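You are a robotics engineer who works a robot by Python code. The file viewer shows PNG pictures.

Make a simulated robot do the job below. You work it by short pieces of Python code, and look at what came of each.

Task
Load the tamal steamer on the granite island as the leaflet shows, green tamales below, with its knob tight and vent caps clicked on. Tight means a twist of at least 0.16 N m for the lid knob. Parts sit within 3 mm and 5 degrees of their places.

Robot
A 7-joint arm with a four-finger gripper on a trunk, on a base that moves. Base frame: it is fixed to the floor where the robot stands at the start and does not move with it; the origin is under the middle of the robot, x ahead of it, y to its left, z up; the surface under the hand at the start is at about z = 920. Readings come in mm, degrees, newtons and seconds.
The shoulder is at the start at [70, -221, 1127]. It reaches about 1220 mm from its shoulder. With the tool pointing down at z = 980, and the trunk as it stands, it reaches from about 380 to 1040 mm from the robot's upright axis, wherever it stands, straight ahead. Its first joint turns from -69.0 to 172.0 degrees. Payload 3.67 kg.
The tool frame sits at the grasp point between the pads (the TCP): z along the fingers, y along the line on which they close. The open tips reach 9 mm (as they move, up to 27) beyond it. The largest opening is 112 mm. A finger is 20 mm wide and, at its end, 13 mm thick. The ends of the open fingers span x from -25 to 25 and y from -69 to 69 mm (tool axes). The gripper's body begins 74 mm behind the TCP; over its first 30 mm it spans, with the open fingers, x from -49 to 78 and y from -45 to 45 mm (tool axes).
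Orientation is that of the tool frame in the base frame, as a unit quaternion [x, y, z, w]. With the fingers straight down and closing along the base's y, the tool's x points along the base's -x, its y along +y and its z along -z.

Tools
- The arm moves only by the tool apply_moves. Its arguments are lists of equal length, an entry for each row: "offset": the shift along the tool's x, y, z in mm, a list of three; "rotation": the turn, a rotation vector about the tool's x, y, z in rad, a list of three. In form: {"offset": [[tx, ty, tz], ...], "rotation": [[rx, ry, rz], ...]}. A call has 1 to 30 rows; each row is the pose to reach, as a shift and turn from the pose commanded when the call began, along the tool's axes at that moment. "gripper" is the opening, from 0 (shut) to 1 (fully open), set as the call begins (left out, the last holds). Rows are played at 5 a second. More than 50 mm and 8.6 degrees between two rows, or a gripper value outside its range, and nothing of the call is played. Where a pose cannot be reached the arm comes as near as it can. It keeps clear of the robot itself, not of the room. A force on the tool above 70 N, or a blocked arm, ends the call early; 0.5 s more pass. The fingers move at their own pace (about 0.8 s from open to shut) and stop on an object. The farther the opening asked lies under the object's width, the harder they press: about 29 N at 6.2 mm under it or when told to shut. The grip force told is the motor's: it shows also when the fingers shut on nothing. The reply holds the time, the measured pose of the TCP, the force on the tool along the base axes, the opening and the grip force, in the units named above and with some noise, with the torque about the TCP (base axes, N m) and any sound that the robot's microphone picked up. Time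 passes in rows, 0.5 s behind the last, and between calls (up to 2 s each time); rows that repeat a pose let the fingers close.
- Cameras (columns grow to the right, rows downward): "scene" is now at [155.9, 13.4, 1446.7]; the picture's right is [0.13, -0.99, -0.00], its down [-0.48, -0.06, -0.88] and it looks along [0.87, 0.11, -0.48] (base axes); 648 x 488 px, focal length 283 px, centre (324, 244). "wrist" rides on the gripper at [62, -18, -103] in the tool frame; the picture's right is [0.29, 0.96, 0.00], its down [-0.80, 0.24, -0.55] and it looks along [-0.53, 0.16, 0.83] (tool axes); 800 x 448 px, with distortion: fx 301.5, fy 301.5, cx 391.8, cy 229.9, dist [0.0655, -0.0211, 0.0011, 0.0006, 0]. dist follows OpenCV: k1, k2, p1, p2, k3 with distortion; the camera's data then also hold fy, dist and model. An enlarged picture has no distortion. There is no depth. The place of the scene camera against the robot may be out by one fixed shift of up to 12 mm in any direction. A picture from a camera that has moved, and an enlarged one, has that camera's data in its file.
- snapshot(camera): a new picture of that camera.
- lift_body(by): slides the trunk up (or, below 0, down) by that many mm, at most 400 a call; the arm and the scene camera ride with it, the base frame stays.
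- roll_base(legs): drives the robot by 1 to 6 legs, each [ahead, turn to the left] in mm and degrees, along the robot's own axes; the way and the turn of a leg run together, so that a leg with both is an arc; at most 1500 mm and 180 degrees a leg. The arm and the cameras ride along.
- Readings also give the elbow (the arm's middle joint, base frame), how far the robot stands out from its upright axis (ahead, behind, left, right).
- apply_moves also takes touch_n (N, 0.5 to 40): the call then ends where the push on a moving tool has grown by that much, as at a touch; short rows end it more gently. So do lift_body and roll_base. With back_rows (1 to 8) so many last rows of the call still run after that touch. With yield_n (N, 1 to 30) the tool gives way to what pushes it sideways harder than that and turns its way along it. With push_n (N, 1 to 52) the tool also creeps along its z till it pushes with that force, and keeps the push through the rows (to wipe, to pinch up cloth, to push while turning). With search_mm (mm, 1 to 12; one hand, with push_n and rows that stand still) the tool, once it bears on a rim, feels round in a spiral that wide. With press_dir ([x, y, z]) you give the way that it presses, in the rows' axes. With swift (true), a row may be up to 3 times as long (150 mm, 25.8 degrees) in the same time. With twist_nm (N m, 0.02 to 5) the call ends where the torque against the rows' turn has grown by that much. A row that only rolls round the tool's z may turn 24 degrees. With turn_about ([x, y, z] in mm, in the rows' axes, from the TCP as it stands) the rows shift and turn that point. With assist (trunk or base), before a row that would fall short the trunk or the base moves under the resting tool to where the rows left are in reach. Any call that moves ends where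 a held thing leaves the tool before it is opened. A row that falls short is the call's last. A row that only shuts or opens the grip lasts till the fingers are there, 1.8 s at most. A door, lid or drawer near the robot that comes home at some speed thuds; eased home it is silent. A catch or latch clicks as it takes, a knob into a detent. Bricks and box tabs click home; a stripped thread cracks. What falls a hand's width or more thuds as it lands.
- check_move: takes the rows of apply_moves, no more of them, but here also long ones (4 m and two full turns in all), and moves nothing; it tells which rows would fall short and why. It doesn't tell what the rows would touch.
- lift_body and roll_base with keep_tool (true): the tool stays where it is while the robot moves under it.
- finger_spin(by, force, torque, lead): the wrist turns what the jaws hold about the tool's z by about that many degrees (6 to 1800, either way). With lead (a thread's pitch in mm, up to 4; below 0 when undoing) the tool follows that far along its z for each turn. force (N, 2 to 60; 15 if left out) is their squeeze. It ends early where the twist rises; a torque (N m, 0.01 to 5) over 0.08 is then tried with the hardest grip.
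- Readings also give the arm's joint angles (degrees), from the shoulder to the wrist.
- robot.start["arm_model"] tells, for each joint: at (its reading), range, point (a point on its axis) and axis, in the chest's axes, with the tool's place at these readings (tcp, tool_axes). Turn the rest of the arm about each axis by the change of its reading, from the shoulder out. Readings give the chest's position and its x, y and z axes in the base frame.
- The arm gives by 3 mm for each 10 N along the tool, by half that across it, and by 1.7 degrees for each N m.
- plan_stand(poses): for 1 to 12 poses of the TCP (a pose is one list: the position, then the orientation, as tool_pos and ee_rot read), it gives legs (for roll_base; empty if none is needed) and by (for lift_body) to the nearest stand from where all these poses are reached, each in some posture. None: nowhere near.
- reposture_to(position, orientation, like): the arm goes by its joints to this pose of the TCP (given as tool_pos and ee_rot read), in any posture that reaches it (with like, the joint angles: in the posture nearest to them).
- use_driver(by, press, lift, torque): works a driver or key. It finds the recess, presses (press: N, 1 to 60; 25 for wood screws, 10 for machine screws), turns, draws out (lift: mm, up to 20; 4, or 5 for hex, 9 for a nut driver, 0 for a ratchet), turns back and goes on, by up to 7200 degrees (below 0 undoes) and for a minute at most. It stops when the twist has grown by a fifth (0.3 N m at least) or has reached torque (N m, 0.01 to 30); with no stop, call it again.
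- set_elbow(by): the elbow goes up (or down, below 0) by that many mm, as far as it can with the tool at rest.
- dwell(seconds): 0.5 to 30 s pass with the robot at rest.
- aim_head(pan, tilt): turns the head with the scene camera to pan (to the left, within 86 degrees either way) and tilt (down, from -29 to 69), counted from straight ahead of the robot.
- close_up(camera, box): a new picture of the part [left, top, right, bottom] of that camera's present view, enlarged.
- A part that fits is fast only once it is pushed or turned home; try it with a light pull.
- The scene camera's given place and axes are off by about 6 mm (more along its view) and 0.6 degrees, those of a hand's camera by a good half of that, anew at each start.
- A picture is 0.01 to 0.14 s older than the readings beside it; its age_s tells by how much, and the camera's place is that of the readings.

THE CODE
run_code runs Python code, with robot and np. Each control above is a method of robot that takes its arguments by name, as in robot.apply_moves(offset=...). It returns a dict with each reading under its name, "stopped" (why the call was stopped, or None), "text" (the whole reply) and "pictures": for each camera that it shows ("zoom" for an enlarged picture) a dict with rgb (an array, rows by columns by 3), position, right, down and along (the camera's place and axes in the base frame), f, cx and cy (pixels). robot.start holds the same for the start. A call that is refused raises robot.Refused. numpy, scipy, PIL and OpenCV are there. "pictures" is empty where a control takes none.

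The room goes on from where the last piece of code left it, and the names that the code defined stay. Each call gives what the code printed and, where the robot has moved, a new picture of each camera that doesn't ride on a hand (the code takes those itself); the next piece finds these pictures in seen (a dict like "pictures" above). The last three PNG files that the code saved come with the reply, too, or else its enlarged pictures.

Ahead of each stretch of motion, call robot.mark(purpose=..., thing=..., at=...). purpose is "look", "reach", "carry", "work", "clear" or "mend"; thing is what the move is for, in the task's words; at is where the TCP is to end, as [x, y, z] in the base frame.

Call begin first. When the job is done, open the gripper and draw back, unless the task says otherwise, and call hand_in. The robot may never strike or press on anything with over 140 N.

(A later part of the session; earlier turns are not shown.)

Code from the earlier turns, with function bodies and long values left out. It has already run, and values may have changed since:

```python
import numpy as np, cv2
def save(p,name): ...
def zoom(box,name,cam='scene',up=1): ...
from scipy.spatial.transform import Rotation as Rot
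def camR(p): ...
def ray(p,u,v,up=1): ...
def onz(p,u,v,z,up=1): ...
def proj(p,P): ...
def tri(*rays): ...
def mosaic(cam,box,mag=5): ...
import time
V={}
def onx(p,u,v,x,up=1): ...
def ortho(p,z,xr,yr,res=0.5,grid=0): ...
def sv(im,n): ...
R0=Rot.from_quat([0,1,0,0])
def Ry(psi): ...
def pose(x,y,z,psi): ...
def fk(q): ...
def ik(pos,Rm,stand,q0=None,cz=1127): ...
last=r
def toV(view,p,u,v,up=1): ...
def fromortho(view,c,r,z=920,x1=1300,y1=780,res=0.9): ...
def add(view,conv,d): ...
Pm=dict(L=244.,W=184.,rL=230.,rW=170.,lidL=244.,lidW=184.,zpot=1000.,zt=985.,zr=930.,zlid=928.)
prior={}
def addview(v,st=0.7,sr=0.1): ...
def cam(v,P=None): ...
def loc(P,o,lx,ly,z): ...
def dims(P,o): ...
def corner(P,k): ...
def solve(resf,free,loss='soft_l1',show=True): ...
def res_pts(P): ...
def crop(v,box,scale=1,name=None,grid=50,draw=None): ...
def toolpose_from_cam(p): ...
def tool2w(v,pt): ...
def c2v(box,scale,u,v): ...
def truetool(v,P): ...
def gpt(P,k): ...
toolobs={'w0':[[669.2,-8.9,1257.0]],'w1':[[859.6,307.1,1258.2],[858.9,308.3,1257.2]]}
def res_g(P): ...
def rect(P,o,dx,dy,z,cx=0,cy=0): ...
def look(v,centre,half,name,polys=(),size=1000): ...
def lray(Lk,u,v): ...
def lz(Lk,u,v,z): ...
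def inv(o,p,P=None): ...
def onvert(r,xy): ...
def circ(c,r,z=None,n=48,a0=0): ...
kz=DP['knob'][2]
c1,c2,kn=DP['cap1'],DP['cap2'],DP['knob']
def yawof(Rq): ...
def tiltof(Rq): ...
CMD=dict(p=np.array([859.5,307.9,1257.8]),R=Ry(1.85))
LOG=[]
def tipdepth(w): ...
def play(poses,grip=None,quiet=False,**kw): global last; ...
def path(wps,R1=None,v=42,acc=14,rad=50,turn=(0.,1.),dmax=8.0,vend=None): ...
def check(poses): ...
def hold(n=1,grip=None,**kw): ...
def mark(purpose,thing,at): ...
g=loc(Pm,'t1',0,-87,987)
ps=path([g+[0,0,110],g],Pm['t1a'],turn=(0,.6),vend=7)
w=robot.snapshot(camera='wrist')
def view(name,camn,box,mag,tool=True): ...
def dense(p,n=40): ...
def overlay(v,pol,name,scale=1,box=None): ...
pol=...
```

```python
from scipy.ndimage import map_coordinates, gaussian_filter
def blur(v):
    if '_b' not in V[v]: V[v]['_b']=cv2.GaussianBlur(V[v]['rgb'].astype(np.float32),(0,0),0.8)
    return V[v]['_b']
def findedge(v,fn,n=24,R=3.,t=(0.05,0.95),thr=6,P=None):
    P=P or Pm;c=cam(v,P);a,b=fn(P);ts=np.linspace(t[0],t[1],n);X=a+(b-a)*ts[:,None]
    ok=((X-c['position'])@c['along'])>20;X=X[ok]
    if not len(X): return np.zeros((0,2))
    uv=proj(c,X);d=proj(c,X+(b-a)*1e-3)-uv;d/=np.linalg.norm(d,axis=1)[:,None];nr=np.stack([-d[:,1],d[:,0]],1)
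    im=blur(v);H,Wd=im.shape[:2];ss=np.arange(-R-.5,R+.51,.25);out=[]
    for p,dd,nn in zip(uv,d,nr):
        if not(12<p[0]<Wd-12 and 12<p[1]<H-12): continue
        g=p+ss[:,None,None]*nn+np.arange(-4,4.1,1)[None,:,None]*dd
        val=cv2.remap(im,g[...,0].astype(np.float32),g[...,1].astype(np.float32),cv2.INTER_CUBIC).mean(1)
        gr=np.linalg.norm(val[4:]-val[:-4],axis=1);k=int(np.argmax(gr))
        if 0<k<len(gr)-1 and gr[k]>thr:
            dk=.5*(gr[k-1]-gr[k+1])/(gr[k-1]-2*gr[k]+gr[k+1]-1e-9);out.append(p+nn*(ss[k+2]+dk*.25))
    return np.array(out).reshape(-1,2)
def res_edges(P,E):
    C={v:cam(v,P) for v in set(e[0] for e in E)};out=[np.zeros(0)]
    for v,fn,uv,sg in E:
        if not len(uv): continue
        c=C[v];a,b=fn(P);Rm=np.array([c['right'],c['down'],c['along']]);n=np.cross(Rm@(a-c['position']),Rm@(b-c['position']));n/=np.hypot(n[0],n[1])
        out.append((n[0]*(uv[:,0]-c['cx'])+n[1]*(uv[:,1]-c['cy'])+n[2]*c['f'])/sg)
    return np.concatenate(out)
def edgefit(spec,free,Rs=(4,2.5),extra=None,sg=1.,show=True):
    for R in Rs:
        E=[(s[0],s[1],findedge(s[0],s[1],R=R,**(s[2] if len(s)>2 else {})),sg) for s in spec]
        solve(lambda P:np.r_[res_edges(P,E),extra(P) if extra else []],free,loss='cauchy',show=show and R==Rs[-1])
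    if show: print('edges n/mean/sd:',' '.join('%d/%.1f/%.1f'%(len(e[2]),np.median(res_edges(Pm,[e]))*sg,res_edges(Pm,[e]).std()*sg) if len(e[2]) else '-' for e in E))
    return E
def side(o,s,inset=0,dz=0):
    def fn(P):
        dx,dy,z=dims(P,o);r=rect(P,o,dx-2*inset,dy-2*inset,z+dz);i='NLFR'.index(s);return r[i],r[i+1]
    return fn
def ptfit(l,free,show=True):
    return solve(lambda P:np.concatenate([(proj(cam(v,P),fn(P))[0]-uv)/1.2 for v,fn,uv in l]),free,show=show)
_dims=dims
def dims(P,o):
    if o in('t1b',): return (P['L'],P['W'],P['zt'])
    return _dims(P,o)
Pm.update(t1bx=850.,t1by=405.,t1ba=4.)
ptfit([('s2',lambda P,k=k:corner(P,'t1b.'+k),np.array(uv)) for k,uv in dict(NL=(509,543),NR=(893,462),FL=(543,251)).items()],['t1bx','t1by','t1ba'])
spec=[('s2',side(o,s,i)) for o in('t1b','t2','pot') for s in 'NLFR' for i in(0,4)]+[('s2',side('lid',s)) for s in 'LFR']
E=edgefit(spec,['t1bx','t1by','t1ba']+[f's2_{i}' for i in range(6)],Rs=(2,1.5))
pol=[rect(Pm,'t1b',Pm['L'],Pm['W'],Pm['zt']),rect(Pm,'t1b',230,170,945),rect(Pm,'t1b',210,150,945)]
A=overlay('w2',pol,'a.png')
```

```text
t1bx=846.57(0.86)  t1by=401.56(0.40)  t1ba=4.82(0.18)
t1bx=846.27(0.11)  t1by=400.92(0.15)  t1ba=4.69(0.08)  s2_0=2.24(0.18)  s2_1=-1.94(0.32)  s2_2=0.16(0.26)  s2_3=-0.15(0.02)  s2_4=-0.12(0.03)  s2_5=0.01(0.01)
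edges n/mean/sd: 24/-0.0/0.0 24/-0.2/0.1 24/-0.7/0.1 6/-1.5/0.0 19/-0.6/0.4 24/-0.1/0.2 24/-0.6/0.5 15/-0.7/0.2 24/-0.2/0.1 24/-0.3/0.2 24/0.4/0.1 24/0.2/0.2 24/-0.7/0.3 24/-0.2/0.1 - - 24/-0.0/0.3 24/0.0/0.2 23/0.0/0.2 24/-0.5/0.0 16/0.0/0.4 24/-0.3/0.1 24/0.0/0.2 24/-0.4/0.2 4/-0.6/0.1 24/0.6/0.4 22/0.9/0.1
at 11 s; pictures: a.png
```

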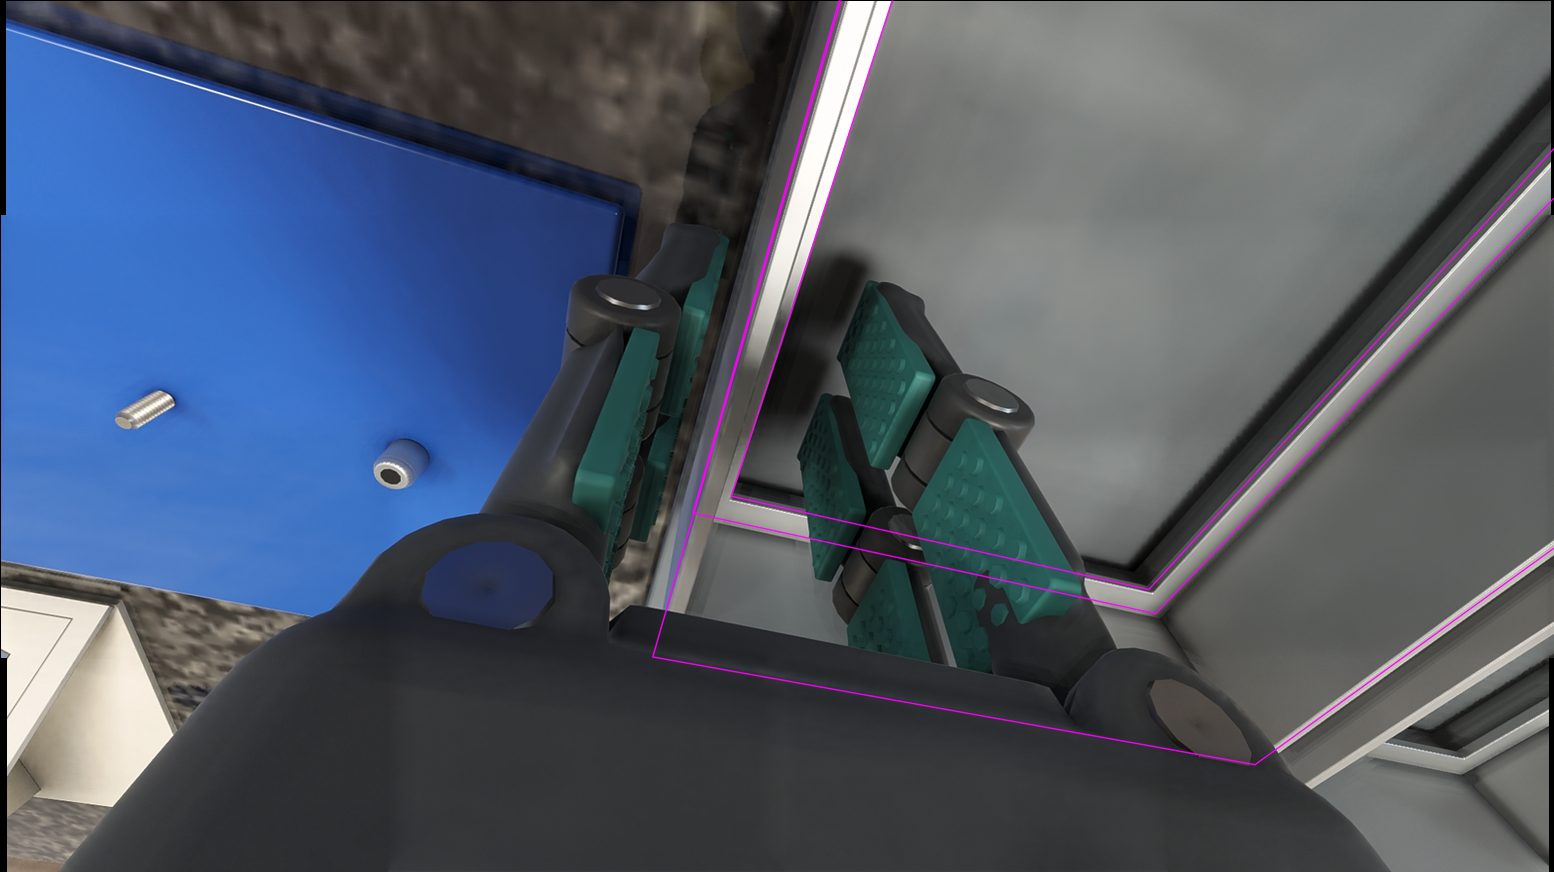

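```python
def rob(r,c=1.): return np.sign(r)*c*np.sqrt(np.log1p((r/c)**2))
def res_edges(P,E,raw=False):
    C={v:cam(v,P) for v in set(e[0] for e in E)};out=[np.zeros(0)]
    for v,fn,uv,sg in E:
        if not len(uv): continue
        c=C[v];a,b=fn(P);Rm=np.array([c['right'],c['down'],c['along']]);n=np.cross(Rm@(a-c['position']),Rm@(b-c['position']));n/=np.hypot(n[0],n[1])
        r=(n[0]*(uv[:,0]-c['cx'])+n[1]*(uv[:,1]-c['cy'])+n[2]*c['f'])
        out.append(r if raw else rob(r/sg,1.5)*np.sqrt(3/24))
    return np.concatenate(out)
def edgefit(spec,free,Rs=(4,2.5),extra=None,sg=.6,show=True):
    for R in Rs:
        E=[(s[0],s[1],findedge(s[0],s[1],R=R,**(s[2] if len(s)>2 else {})),sg) for s in spec]
        solve(lambda P:np.r_[res_edges(P,E),extra(P) if extra else []],free,loss='linear',show=show and R==Rs[-1])
    if show: print('edges n/med/sd:',' '.join('%d/%.1f/%.1f'%(len(e[2]),np.median(res_edges(Pm,[e],1)),res_edges(Pm,[e],1).std()) if len(e[2]) else '-' for e in E))
    return E
def sameas(v,u):
    """scene view v taken from the same real place as u"""
    for k in ['position','right','down','along']: V[v][k]=V[u][k]
    V[v]['alias']=u
_cam=cam
def cam(v,P=None):
    if 'alias' in V[v]:
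        c=_cam(V[v]['alias'],P);q=dict(V[v]);q.update({k:c[k] for k in ['position','right','down','along']});return q
    return _cam(v,P)
sameas('s2','s1')
Pm.update(wall=4.,ledge=14.,ldz=52.,vent=70.,zvent=948.,zstud=950.)
def side(o,s,inset=0,dz=0):
    def fn(P):
        i_=P[inset] if isinstance(inset,str) else inset;d_=-P[dz] if isinstance(dz,str) else dz
        dx,dy,z=dims(P,o);r=rect(P,o,dx-2*i_,dy-2*i_,z+d_);i='NLFR'.index(s);return r[i],r[i+1]
    return fn
pts2=[('w2',lambda P:loc(P,'lid',0,P['vent'],P['zvent']),np.array([391,476.])),('w2',lambda P:loc(P,'lid',0,0,P['zstud']),np.array([123,423.])),
('w2',lambda P:corner(P,'lid.NL'),np.array([624,205.])),('w2',lambda P:loc(P,'t1b',P['L']/2-P['ledge'],P['W']/2-P['ledge'],P['zt']-P['ldz']),np.array([1152,592.])),
('w2',lambda P:loc(P,'t1b',P['L']/2-P['ledge'],-P['W']/2+P['ledge'],P['zt']-P['ldz']),np.array([729,498.]))]
Lb=look('s0',loc(Pm,'lid',0,35,940),60,'b.png',size=1200);Lc=look('w1',loc(Pm,'lid',0,35,940),60,'c.png',size=1200)
for Lk,v,a,b in[(Lb,'s0',(252,390),(946,392)),(Lc,'w1',(933,557),(207,391))]:
    pts2+=[(v,lambda P:loc(P,'lid',0,P['vent'],P['zvent']),c2v(Lk['box'],Lk['sc'],*a)),(v,lambda P:loc(P,'lid',0,0,P['zstud']),c2v(Lk['box'],Lk['sc'],*b))]
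def res_p2(P,l=None): return np.concatenate([(proj(cam(v,P),fn(P))[0]-uv)/1. for v,fn,uv in (l or pts2)])
base=lambda P:np.r_[rob(res_pts(P),1.5)*.6,res_g(P),res_p2(P)]
free=[k for k in Pm if k not in('zledge','wall','t1bx','t1by','t1ba','ledge','ldz') and not k.startswith('s2_')]
solve(base,free,show=False)
both=lambda v,o,ss,**kw:[(v,side(o,s,i),kw) for s in ss for i in (0,'wall')]
spec=both('s0','pot','NLFR')+both('s0','t1','NLFR')+both('s0','t2','NLFR')+both('s1','pot','NLFR')+both('s1','t1','NLFR')+both('s1','t2','NLFR')+both('s2','t1b','NL')+both('s2','t1b','F',t=(.05,.6))+both('s2','t1b','R',t=(.5,.95))
spec+=both('w0','pot','NR')+both('w0','pot','F',t=(.4,.95))+both('w0','pot','L',t=(.05,.35))+both('w1','t1','NLFR')+both('w1','t2','N')+both('w1','t2','R',t=(.3,.95))+both('w1','t2','L',t=(.05,.5))
spec+=[('w1',side('t1',s,'ledge','ldz')) for s in 'NLFR']+[('s1',side('t1',s,'ledge','ldz'),dict(t=(.4,.95))) for s in 'LF']
spec+=[('w2',side('t1b','L','ledge','ldz'),dict(t=(.4,.95))),('w2',side('t1b','L',0),dict(t=(.5,.9))),('w2',side('t1b','L','wall'),dict(t=(.5,.9))),('w2',side('t1b','R','ledge','ldz'),dict(t=(.05,.45)))]
spec+=[('s0',side('lid','F')),('s1',side('lid','F')),('w0',side('lid','F')),('w0',side('lid','R')),('w1',side('lid','L')),('w1',side('lid','N')),('w2',side('lid','N'),dict(t=(.4,.95))),('w2',side('lid','F'),dict(t=(.4,.7)))]
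spec+=[(v,side(o,s)) for v in('s0','s1') for o in('r1','r2') for s in 'LFR']+[('w0',side('r1','N')),('w0',side('r1','L')),('w1',side('r1','L'),dict(t=(.3,.75)))]
free=[k for k in Pm if k not in('zledge',) and not k.startswith('s2_')]
t0=time.time();E0=edgefit(spec,free,Rs=(2.5,1.5),extra=base);print(time.time()-t0)
```

```text
L=238.93(0.32)  W=179.15(0.25)  rL=229.26(0.62)  rW=168.85(0.32)  lidL=244.77(0.60)  lidW=186.14(0.50)  zpot=1003.43(0.99)  zt=997.24(0.98)  zr=933.69(1.07)  zlid=934.12(1.07)  potx=750.35(0.52)  poty=149.80(0.32)  pota=4.01(0.08)  lidx=988.92(0.66)  lidy=166.52(0.45)  lida=4.02(0.09)  t1x=894.99(0.55)  t1y=412.76(0.40)  t1a=4.02(0.08)  t2x=881.46(0.68)  t2y=605.59(0.60)  t2a=4.06(0.08)  r1x=955.08(0.83)  r1y=-90.87(0.57)  r1a=3.97(0.10)  r2x=968.38(1.05)  r2y=-279.82(0.83)  r2a=3.99(0.13)  scene0=4.17(2.74)  scene1=2.97(2.81)  scene2=-2.71(2.91)  scene3=0.39(0.07)  scene4=0.18(0.09)  scene5=0.04(0.08)  wrist0=-1.66(0.17)  wrist1=2.01(0.41)  wrist2=-0.37(0.89)  wrist3=-0.33(0.07)  wrist4=0.07(0.06)  wrist5=0.04(0.06)  shift0=6.55(2.32)  shift1=-8.31(2.74)  shift2=-2.23(3.37)  s0_0=0.17(0.65)  s0_1=-0.17(0.62)  s0_2=-0.40(0.59)  s0_3=0.01(0.07)  s0_4=-0.00(0.07)  s0_5=0.02(0.07)  w0_0=-0.20(0.44)  w0_1=0.26(0.44)  w0_2=0.66(0.35)  w0_3=0.06(0.06)  w0_4=0.04(0.05)  w0_5=-0.07(0.06)  s1_0=-0.10(0.65)  s1_1=0.08(0.62)  s1_2=0.38(0.59)  s1_3=0.00(0.07)  s1_4=0.01(0.07)  s1_5=-0.01(0.07)  w1_0=-0.64(0.35)  w1_1=-0.45(0.31)  w1_2=-1.33(0.31)  w1_3=-0.04(0.07)  w1_4=-0.01(0.05)  w1_5=0.00(0.06)  xo=25.02(0.21)  xi=4.89(0.17)  ztip=9.07(0.66)  yh=55.65(0.33)  pivx=25.98(0.54)  pivy=27.93(0.13)  pivz=-76.00(0.92)  knx=26.35(0.40)  kny=68.85(0.18)  knz=-38.57(0.90)  w2_0=-0.21(0.38)  w2_1=-0.41(0.36)  w2_2=0.08(0.39)  w2_3=-0.00(0.08)  w2_4=-0.01(0.07)  w2_5=0.02(0.06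)  t1bx=845.94(0.54)  t1by=401.66(0.39)  t1ba=4.75(0.10)  wall=3.78(0.04)  ledge=13.45(0.10)  ldz=52.30(0.18)  vent=69.68(0.32)  zvent=947.07(1.11)  zstud=949.22(1.08)
edges n/med/sd: 24/-0.3/0.1 24/0.2/0.1 24/-0.1/0.1 24/-0.1/0.0 2/-0.2/0.2 24/0.3/0.2 19/-0.4/0.2 16/0.3/0.5 24/-0.4/0.1 24/0.2/0.1 24/-0.1/0.0 24/0.0/0.0 24/-0.3/0.3 24/0.3/0.2 24/0.0/0.0 24/-0.1/0.0 24/-0.3/0.1 24/0.3/0.1 24/-0.3/0.1 24/0.2/0.0 24/-0.4/0.2 24/0.1/0.1 24/-0.1/0.1 24/0.0/0.1 24/-0.2/0.1 24/0.4/0.1 23/0.1/0.2 24/0.0/0.1 24/0.4/0.6 24/0.2/0.2 24/0.2/0.3 24/-0.1/0.1 24/-0.2/0.1 24/0.1/0.0 24/0.0/0.1 24/-0.2/0.1 24/-0.5/0.1 24/0.4/0.1 24/0.2/0.1 24/-0.6/0.4 24/-0.2/0.1 24/0.1/0.1 24/0.0/0.2 24/0.1/0.1 24/-0.5/0.1 24/0.4/0.1 24/0.2/0.1 24/-0.1/0.1 24/-0.1/0.0 24/0.0/0.1 24/-0.0/0.1 24/-0.4/0.1 23/-0.6/0.3 24/0.3/0.0 24/-0.0/0.2 24/-0.7/0.3 24/0.5/0.3 18/-0.4/0.2 24/0.2/0.3 18/-0.2/0.2 24/-0.2/0.1 24/0.1/0.1 24/0.0/0.2 24/-0.1/0.1 24/0.1/0.2 - 24/0.1/0.0 24/-0.1/0.1 24/0.2/0.1 24/0.0/0.1 24/0.1/0.2 19/0.2/0.3 24/-0.0/0.4 1/-0.1/0.0 24/0.0/0.0 24/-0.3/0.1 24/-0.5/0.1 24/0.2/0.0 1/-0.3/0.0 24/0.1/0.1 24/0.0/0.1 24/-0.1/0.1 24/0.1/0.0 24/-0.0/0.1 24/-0.1/0.1 15/-0.5/0.1 16/0.7/0.0 24/0.3/0.5 24/-0.0/0.2 23/-0.1/0.3 24/0.0/0.2 - 24/-0.1/0.3 23/0.0/0.2 21/-0.0/0.1 23/-0.1/0.5 24/-0.1/0.1 24/-0.0/0.1 24/0.0/0.0 24/-0.1/0.0 24/0.0/0.1 24/-0.1/0.0 24/-0.3/0.1 24/-0.0/0.1 24/0.1/0.0 24/-0.2/0.1 24/-0.1/0.1 24/-0.1/0.0 24/0.0/0.0 24/0.2/0.0 24/0.1/0.1
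46.81566119194031
at 11 s; pictures: b.png, c.png
```

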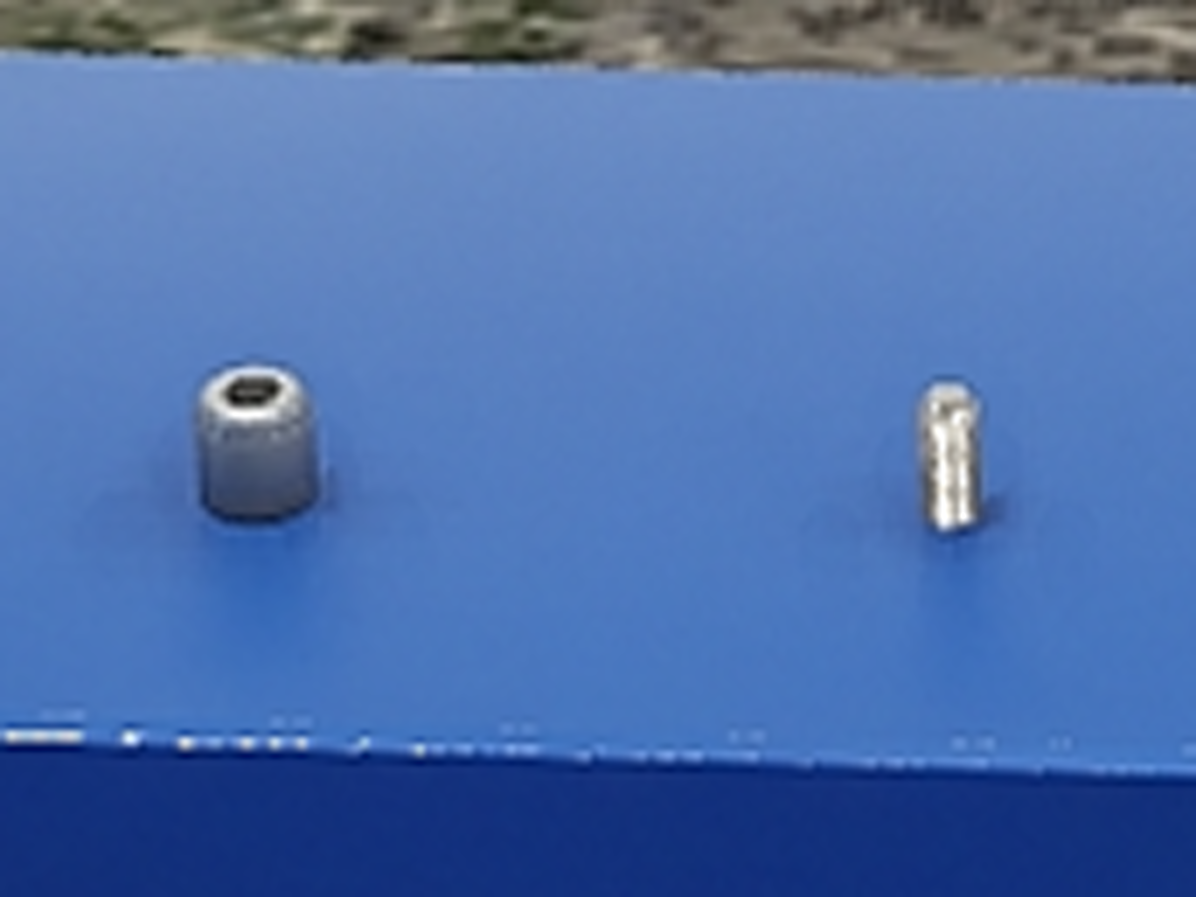

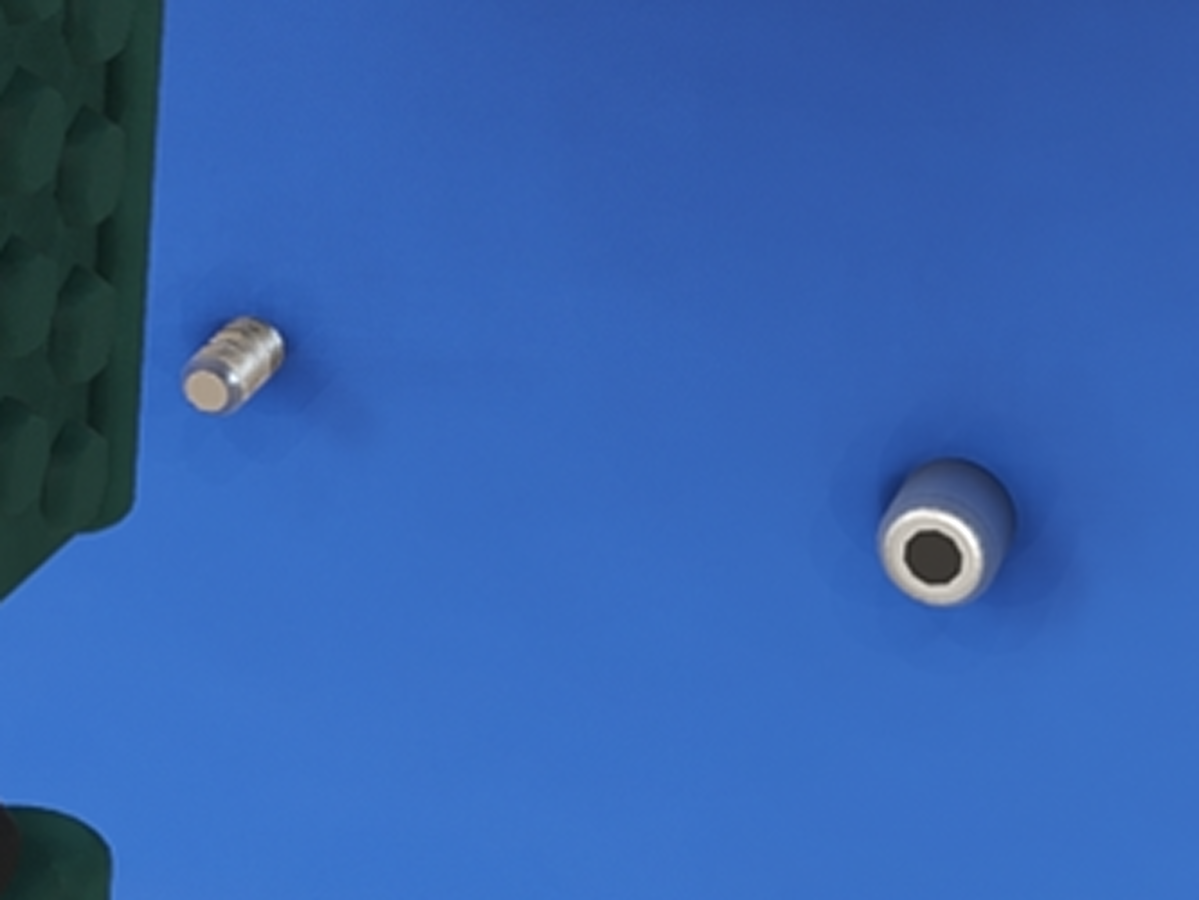

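```python
g=loc(Pm,'t1b',0,-87.7,987)
mark('mend','first steamer tier',g)
play(path([loc(Pm,'t1b',30,-87.7,987),g],Pm['t1ba'],v=25,acc=10,rad=15),grip=25)
mark('reach','first steamer tier',g)
hold(1,grip=0)
w=robot.snapshot(camera='wrist'); save(w['pictures']['wrist'],'w.png')
```

```text
t=12.7 n=5 pos [852.9 315.1 988.4] err [-0.3  0.8  1.4] yaw 4.82 tilt [0.23, -0.1] F [-0.6, -0.2, 0.2] T [-0.01, -0.02, -0.01] w 24.6 g 0.0 q [150.0, -7.1, 20.3, 109.9, -6.9, -39.6, 23.3] stopped None ["joints allow a turn about the tool's z of: [30.0, -240.0]"]
t=13.3 n=1 pos [853.2 314.9 988.1] err [-0.   0.6  1.1] yaw 4.70 tilt [0.23, -0.11] F [0.7, 0.6, 0.0] T [-0.01, 0.03, -0.08] w 3.6 g 27.1 q [149.9, -7.1, 20.3, 109.8, -6.9, -39.6, 23.4] stopped None ['mean force: [-0.07, 0.15, 0.04]', "joints allow a turn about the tool's z of: [30.0, -240.0]"]
at 13 s; pictures: scene, w.png
```

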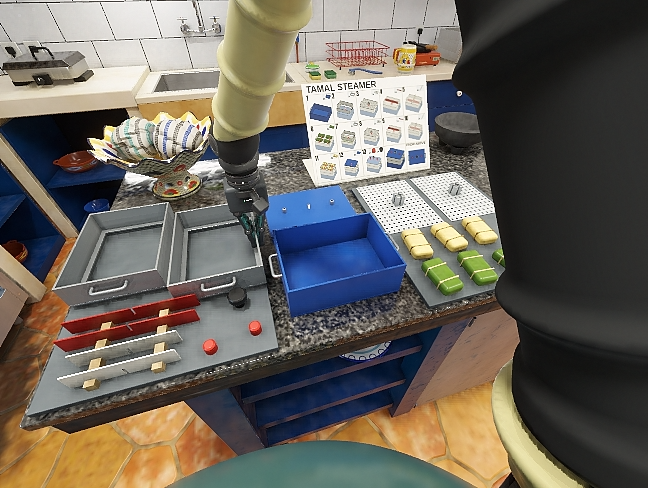

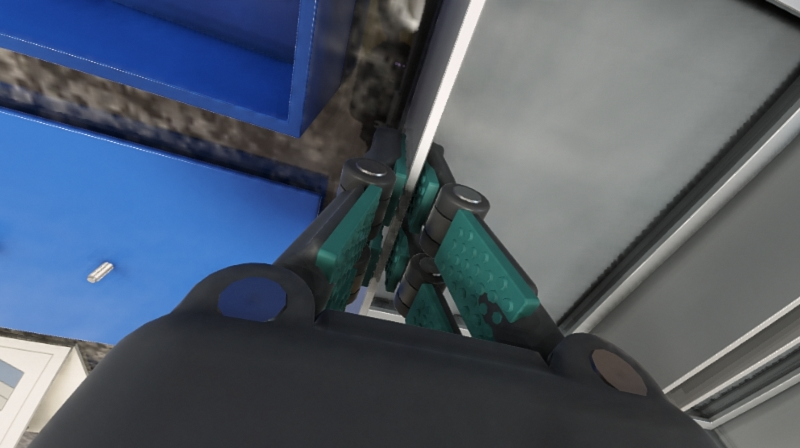

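```python
tgt=loc(Pm,'pot',87.7,0,1049)
mark('carry','first steamer tier',tgt)
p0=CMD['p'].copy()
ps=path([p0+[0,0,115],tgt+[0,0,55],tgt+[0,0,26]],Pm['pota']+90,v=32,acc=9,rad=[35,25,0],turn=(.27,.93),dmax=7.5)
print(len(ps),check(ps))
play(ps)
w=robot.snapshot(camera='wrist'); save(w['pictures']['wrist'],'w.png')
view('s3','scene',[240,150,440,330],5);sameas('s3','s1')
sv(V['s3']['rgb'],'a.png')
```

```text
20 every row is in reach
t=17.8 n=20 pos [ 836.7  156.4 1075.6] err [-1.1  0.5  0.6] yaw 93.56 tilt [0.24, 0.09] F [0.7, 0.6, -3.3] T [0.02, -0.25, 0.01] w 3.6 g 27.1 q [152.8, 25.0, 28.1, 115.4, -41.1, -56.3, -48.9] stopped None ["joints allow a turn about the tool's z of: [180.0, -140.0]"]
at 18 s; pictures: scene, w.png, a.png
```

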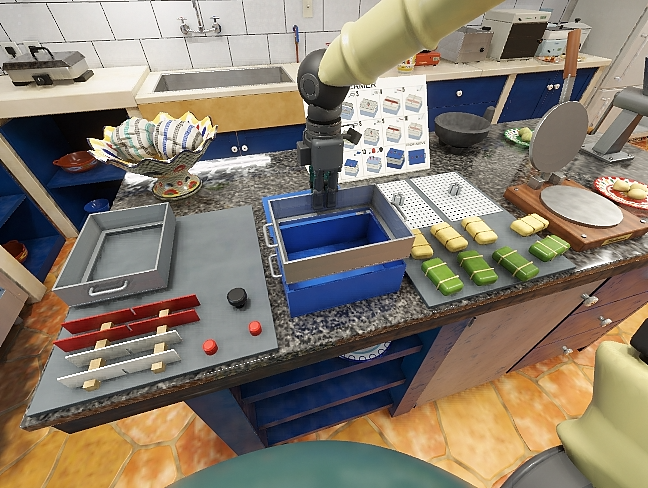

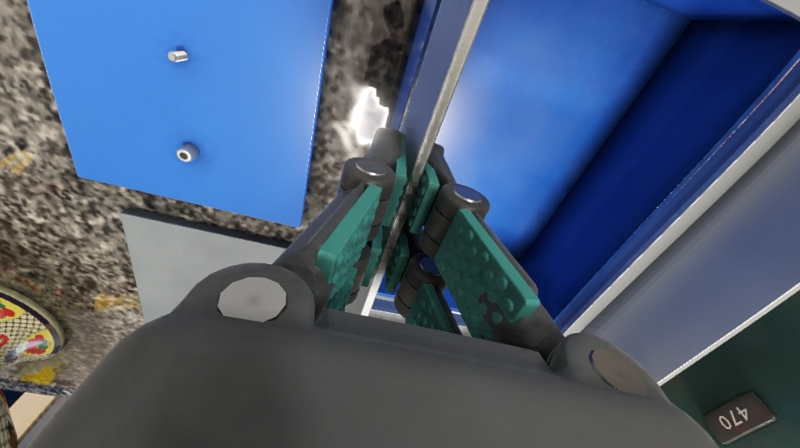

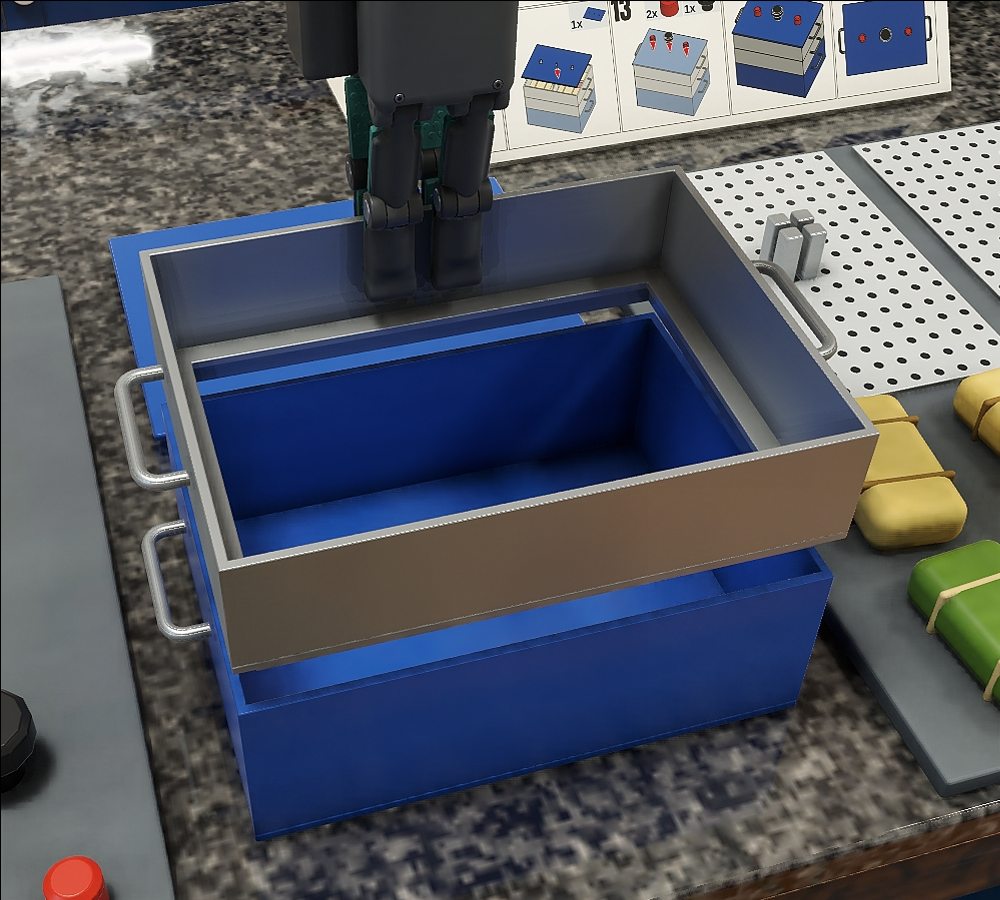

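```python
def newrigid(o,x,y,z,a):
    Pm.update({o+'x':float(x),o+'y':float(y),o+'z':float(z),o+'a':float(a),o+'u':0.,o+'v':0.});return [o+k for k in 'xyzauv']
def rigid(P,o,l):
    Rr=Rot.from_euler('ZYX',[P[o+'a'],P[o+'v'],P[o+'u']],degrees=True)
    return Rr.apply(np.array(l,float))+[P[o+'x'],P[o+'y'],P[o+'z']]
def rrect(P,o,dx,dy,dz=0): return rigid(P,o,[[sx*dx/2,sy*dy/2,dz] for sx,sy in [(-1,-1),(-1,1),(1,1),(1,-1),(-1,-1)]])
def rside(o,s,dx,dy,dz=0):
    i='NLFR'.index(s)
    def fn(P):
        r=rrect(P,o,dx,dy,dz);return r[i],r[i+1]
    return fn
def rcorner(o,c,dx,dy,dz=0): return lambda P:rigid(P,o,[dx/2*(1 if c[0]=='F' else -1),dy/2*(1 if c[1]=='L' else -1),dz])
TW,TL,WL=Pm['W'],Pm['L'],Pm['wall']
def tierspec(v,o,ss='NLFR',**kw): return [(v,rside(o,s,TW-2*i,TL-2*i),kw) for s in ss for i in (0,WL)]
def potspec(v,ss,**kw): return [(v,side('pot',s,i),kw) for s in ss for i in (0,'wall')]
fr=newrigid('h1',750,150,1084,4)
ptfit([('s3',rcorner('h1',k,TW,TL),np.array(uv)) for k,uv in dict(NL=(219,570),NR=(879,433),FL=(139,251),FR=(677,167)).items()],fr)
view('w3','wrist',[330,0,800,448],2)
pol=[rrect(Pm,'h1',TW,TL),rrect(Pm,'h1',TW-2*WL,TL-2*WL),rrect(Pm,'h1',TW-27,TL-27,-52.3),rect(Pm,'pot',*dims(Pm,'pot'))]
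sp=tierspec('s3','h1','NLR')+tierspec('s3','h1','F',t=(.05,.35))+tierspec('s3','h1','F',t=(.7,.95))+[('s3',rside('h1','F',TW-26.9,TL-26.9,-52.3)),('s3',rside('h1','N',TW,TL,-55.2))]
edgefit(sp,fr,Rs=(2.5,1.5))
overlay('s3',pol,'a.png');overlay('w3',pol,'b.png');
print('pot',Pm['potx'],Pm['poty'],Pm['pota'])
```

```text
h1x=750.69(0.81)  h1y=149.16(0.31)  h1z=1081.50(0.70)  h1a=3.85(0.15)  h1u=0.18(0.20)  h1v=-1.43(0.22)
h1x=749.55(0.32)  h1y=149.38(0.10)  h1z=1082.53(0.27)  h1a=3.82(0.08)  h1u=0.01(0.08)  h1v=-1.63(0.06)
edges n/med/sd: 24/0.2/0.1 24/0.2/0.1 24/0.3/0.2 24/-0.2/0.3 24/0.1/0.3 24/0.1/0.1 24/-0.3/0.0 24/0.3/0.1 22/-0.5/0.4 24/0.1/0.1 24/-0.1/0.1 24/-1.0/0.3
pot 750.3523491322502 149.7986285409219 4.011390351406679
at 18 s; pictures: a.png, b.png
```

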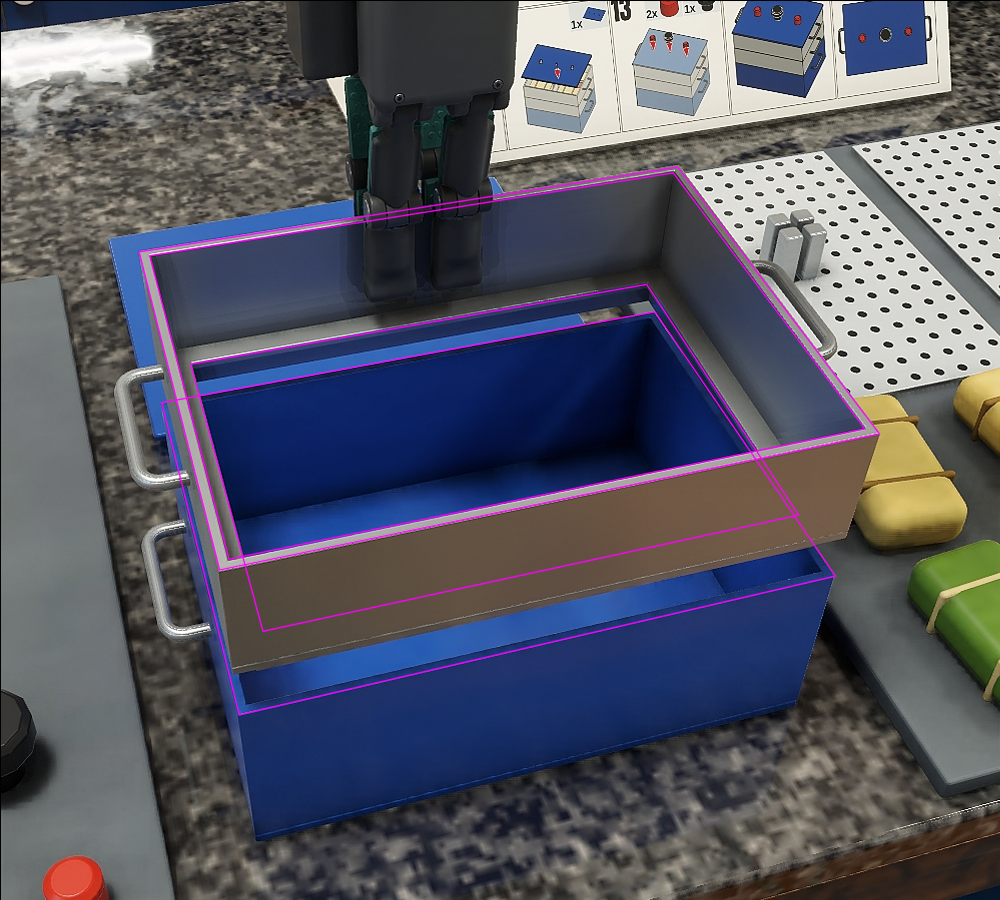

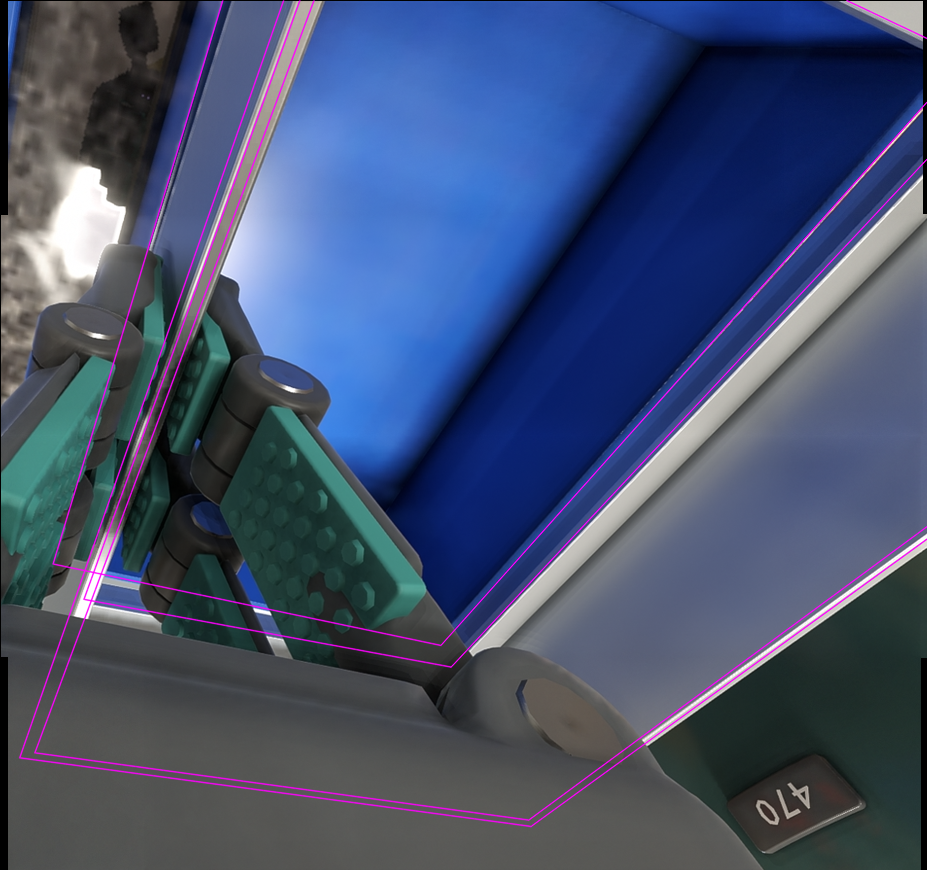

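```python
def down(to,step=5,**kw):
    p0=CMD['p'].copy();to=np.array(to,float);n=max(1,int(np.ceil(np.linalg.norm(to-p0)/step)))
    return play([(p0+(to-p0)*(i+1)/n,CMD['R']) for i in range(n)],**kw)
down(tgt+[0,0.3,-1.0],touch_n=9)
view('s4','scene',[240,150,440,330],5);sameas('s4','s1')
fr=newrigid('T1',750.3,149.8,1058.6,4)
sp=tierspec('s4','T1','NLR')+tierspec('s4','T1','F',t=(.05,.35))+tierspec('s4','T1','F',t=(.7,.95))+[('s4',rside('T1','F',TW-26.9,TL-26.9,-52.3))]
edgefit(sp,fr,Rs=(3,2,1.5))
overlay('s4',[rrect(Pm,'T1',TW,TL),rect(Pm,'pot',*dims(Pm,'pot'))],'a.png');
```

```text
t=19.2 n=6 pos [ 837.9  156.4 1048. ] err [0.1 0.2 0. ] yaw 93.89 tilt [-0.49, 0.15] F [-1.3, -0.8, 3.4] T [-0.11, 0.03, -0.09] w 3.6 g 26.7 q [150.8, 24.7, 27.8, 115.9, -42.2, -54.7, -48.4] stopped None ["joints allow a turn about the tool's z of: [180.0, -140.0]"]
T1x=747.08(0.36)  T1y=149.32(0.10)  T1z=1060.14(0.32)  T1a=4.01(0.09)  T1u=-0.05(0.10)  T1v=-0.04(0.07)
edges n/med/sd: - 24/-0.0/0.1 24/0.2/0.2 24/-0.3/0.1 23/-0.1/0.1 24/0.0/0.1 24/0.2/0.0 - 24/0.2/0.0 - 24/-0.4/0.1
at 19 s; pictures: scene, a.png
```

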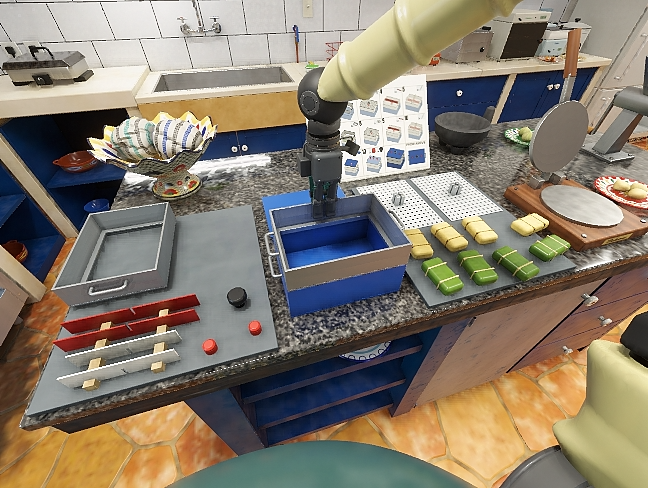

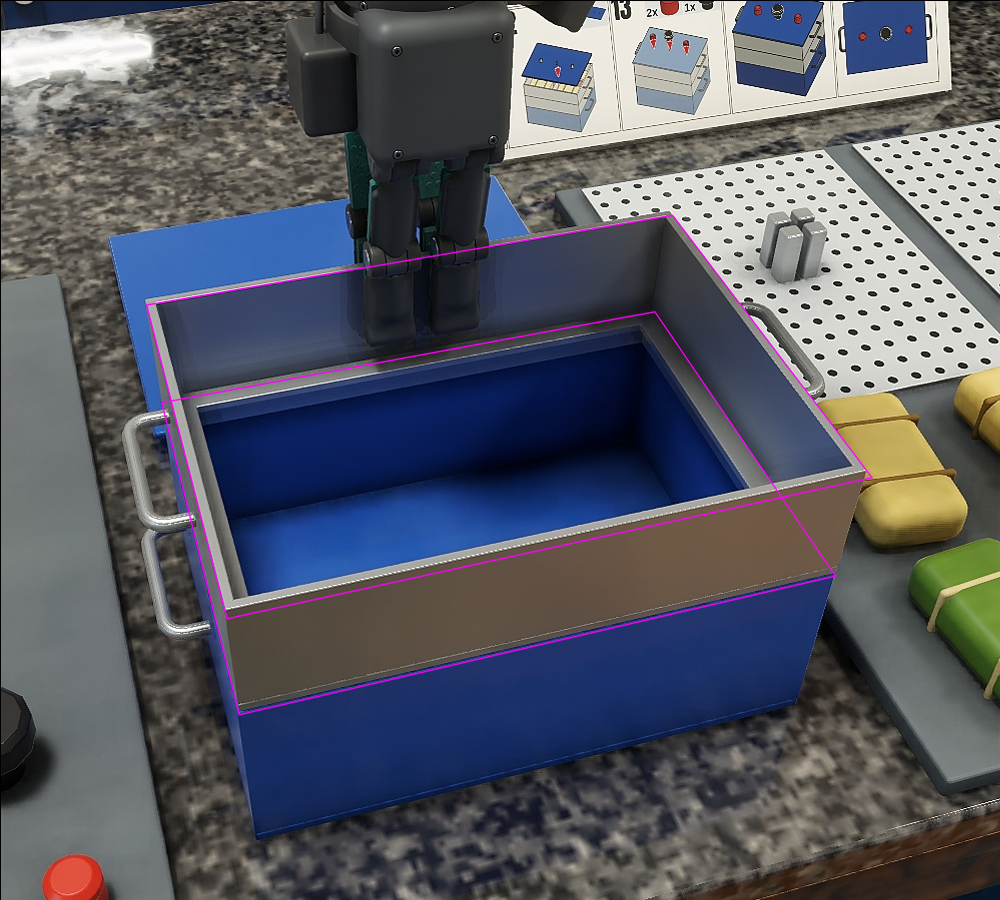

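```python
print(seen['scene']['position'],last['chest position'])
def sview(name,box,mag=5,show=True):
    """scene view, registered on the worktop's pattern against s1"""
    V[name]=mosaic('scene',box,mag);register(name,show);return V[name]
def register(name,show=True):
    p=V[name];p.pop('alias',None);ref=cam('s1');rep=np.array(p['position'])-V['s1']['position']
    for k in ['position','right','down','along']: p[k]=V['s1'][k]
    for i in range(6): Pm[f'{name}_{i}']=Pm[f's1_{i}']+(rep[i] if i<3 else 0);prior[f'{name}_{i}']=(Pm[f'{name}_{i}'],0.3 if i<3 else 0.03)
    c=cam(name);H,Wd=p['rgb'].shape[:2];s=p['f']/ref['f']
    rg=cv2.cvtColor(cv2.warpAffine(ref['rgb'],np.array([[s,0,p['cx']-s*ref['cx']],[0,s,p['cy']-s*ref['cy']]]),(Wd,H),flags=cv2.INTER_CUBIC),cv2.COLOR_RGB2GRAY).astype(np.float32)
    g=cv2.cvtColor(p['rgb'],cv2.COLOR_RGB2GRAY).astype(np.float32);c0=dict(ref);c0.update(f=p['f'],cx=p['cx'],cy=p['cy']);X=[];U=[];h=20;m=12
    for v in range(h+m+8,H-h-m-8,36):
        for u in range(h+m+8,Wd-h-m-8,36):
            T=rg[v-h:v+h+1,u-h:u+h+1];gx,gy=np.gradient(cv2.GaussianBlur(T,(0,0),1));ev=np.linalg.eigvalsh([[np.mean(gx*gx),np.mean(gx*gy)],[np.mean(gx*gy),np.mean(gy*gy)]])
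            if ev[0]<6: continue
            P3=onz(c0,u,v,924)
            if not(570<P3[0]<1250 and -600<P3[1]<740): continue
            M=cv2.matchTemplate(g[v-h-m:v+h+m+1,u-h-m:u+h+m+1],T,cv2.TM_CCOEFF_NORMED);j,i=np.unravel_index(M.argmax(),M.shape)
            if M[j,i]<0.88 or not(0<i<2*m and 0<j<2*m): continue
            du=.5*(M[j,i-1]-M[j,i+1])/(M[j,i-1]-2*M[j,i]+M[j,i+1]);dv=.5*(M[j-1,i]-M[j+1,i])/(M[j-1,i]-2*M[j,i]+M[j+1,i])
            X.append(P3);U.append([u+i-m+du,v+j-m+dv])
    if len(X)>3:
        X,U=np.array(X),np.array(U);solve(lambda P:rob((proj(cam(name,P),X)-U).ravel()/.3,2),[f'{name}_{i}' for i in range(6)],loss='linear',show=False)
        if show: print(name,'n',len(X),'reported',rep,'moved',np.round(cam(name)['position']-ref['position'],2).tolist(),'med res %.2f'%np.median(np.abs(proj(cam(name),X)-U)))
    else: print(name,'no registration',len(X))
V['s4']['position']=seen['scene']['position'];register('s4');register('s3');register('s2')
fr=newrigid('T1',750.3,149.8,1058.6,4)
ptfit([('s4',rcorner('T1',k,TW,TL),np.array(uv)) for k,uv in dict(NL=(226,610),NR=(867,473),FL=(146,300),FR=(668,212)).items()],fr)
edgefit(sp,fr,Rs=(2,1.5))
overlay('s4',[rrect(Pm,'T1',TW,TL),rect(Pm,'pot',*dims(Pm,'pot'))],'a.png');
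```

```text
[ 335.8  277.2 1419.3] [192.0, 295.9, 1126.4]
s4 n 158 reported [ 0.5 -0.3 -0.8] moved [0.12, -0.36, -0.91] med res 0.06
s3 n 155 reported [0. 0. 0.] moved [0.18, -0.37, 0.29] med res 0.06
s2 n 259 reported [0. 0. 0.] moved [-0.13, 0.01, -0.12] med res 0.05
T1x=751.04(0.90)  T1y=148.84(0.33)  T1z=1058.41(0.82)  T1a=4.10(0.17)  T1u=0.25(0.23)  T1v=-0.06(0.23)
T1x=750.80(0.33)  T1y=149.26(0.10)  T1z=1059.35(0.30)  T1a=4.02(0.08)  T1u=0.00(0.09)  T1v=-0.03(0.06)
edges n/med/sd: 24/-0.1/0.1 24/0.0/0.1 24/0.2/0.2 24/-0.2/0.2 24/0.0/0.1 24/0.0/0.1 24/-0.3/0.0 24/0.3/0.0 20/-0.4/0.2 24/0.2/0.0 24/0.0/0.1
at 19 s; pictures: a.png
```

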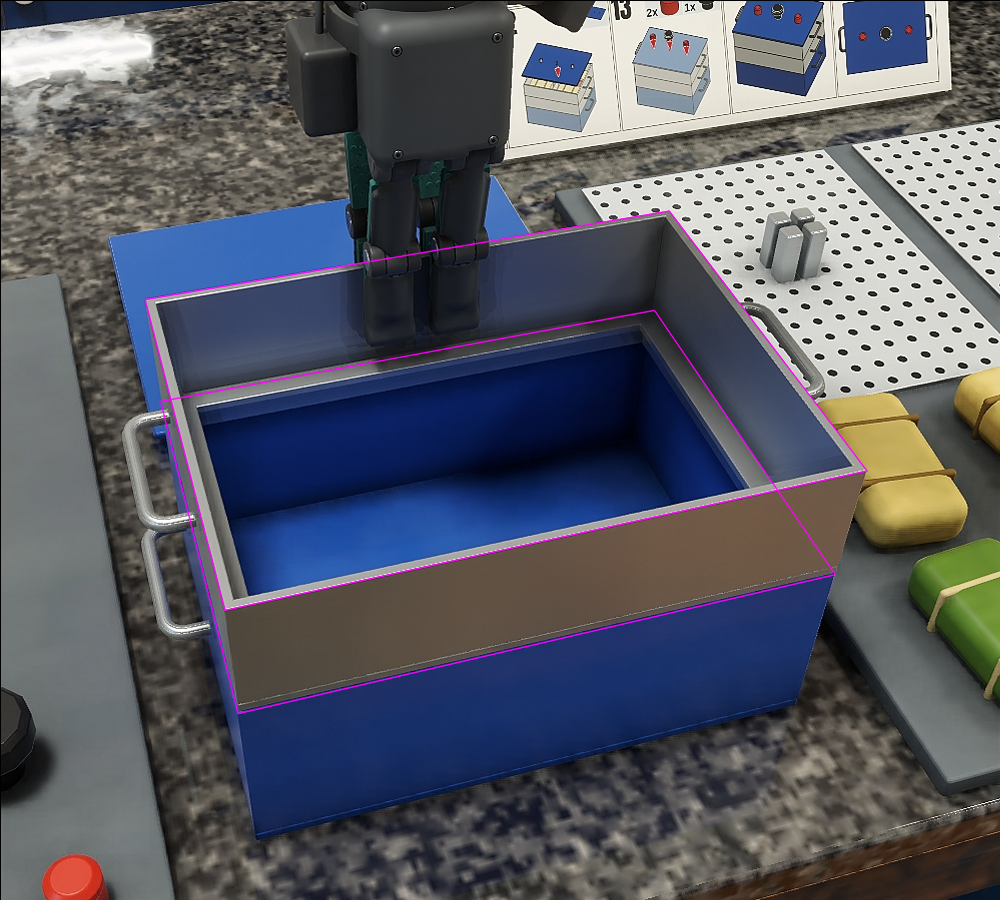

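```python
def still(n=1): return [(CMD['p'].copy(),CMD['R'])]*n
p0=CMD['p'].copy()
mark('clear','first steamer tier',p0+[0,0,70])
hold(1,grip=52)
g=loc(Pm,'r1',0,0,966)
mark('reach','first perforated rack',g)
ps=path([p0+[0,0,75],g+[0,0,150],g+[0,0,55]],Pm['r1a'],rad=[30,60,0],turn=(.15,.9))
print(len(ps),check(ps))
play(ps)
view('w4','wrist',[0,0,800,448],2)
def postpol(o,zt=32.6):
    return [rrect(Pm,o,25,25,zt),rrect(Pm,o,25,25,0),rrect(Pm,o,25,4.8,zt),rrect(Pm,o,4.8,25,zt)]
newrigid('k1',Pm['r1x'],Pm['r1y'],Pm['zr'],Pm['r1a']+90)
RW,RL=Pm['rW'],Pm['rL']
overlay('w4',[rrect(Pm,'k1',RW,RL),rect(Pm,'r2',*dims(Pm,'r2'))]+postpol('k1'),'a.png');
```

```text
t=20.4 n=1 pos [ 836.8  156.8 1050.4] err [-1.   0.6  2.4] yaw 93.89 tilt [-0.33, 0.15] F [-0.6, 0.4, 0.5] T [-0.02, -0.02, 0.01] w 51.8 g 0.1 q [150.8, 24.7, 27.8, 116.0, -42.2, -54.7, -48.5] stopped None ['mean force: [-0.09, -0.02, -0.56]', "joints allow a turn about the tool's z of: [180.0, -140.0]"]
18 every row is in reach
t=24.6 n=18 pos [ 954.5  -90.6 1021.4] err [-0.6  0.3  0.4] yaw 4.01 tilt [-0.0, 0.11] F [0.9, 0.6, 0.7] T [0.01, 0.01, 0.04] w 51.8 g 0.1 q [148.3, 22.9, 0.4, 97.4, -25.2, -51.7, 1.9] stopped None ["joints allow a turn about the tool's z of: [220.0, -200.0]"]
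at 25 s; pictures: scene, a.png
```

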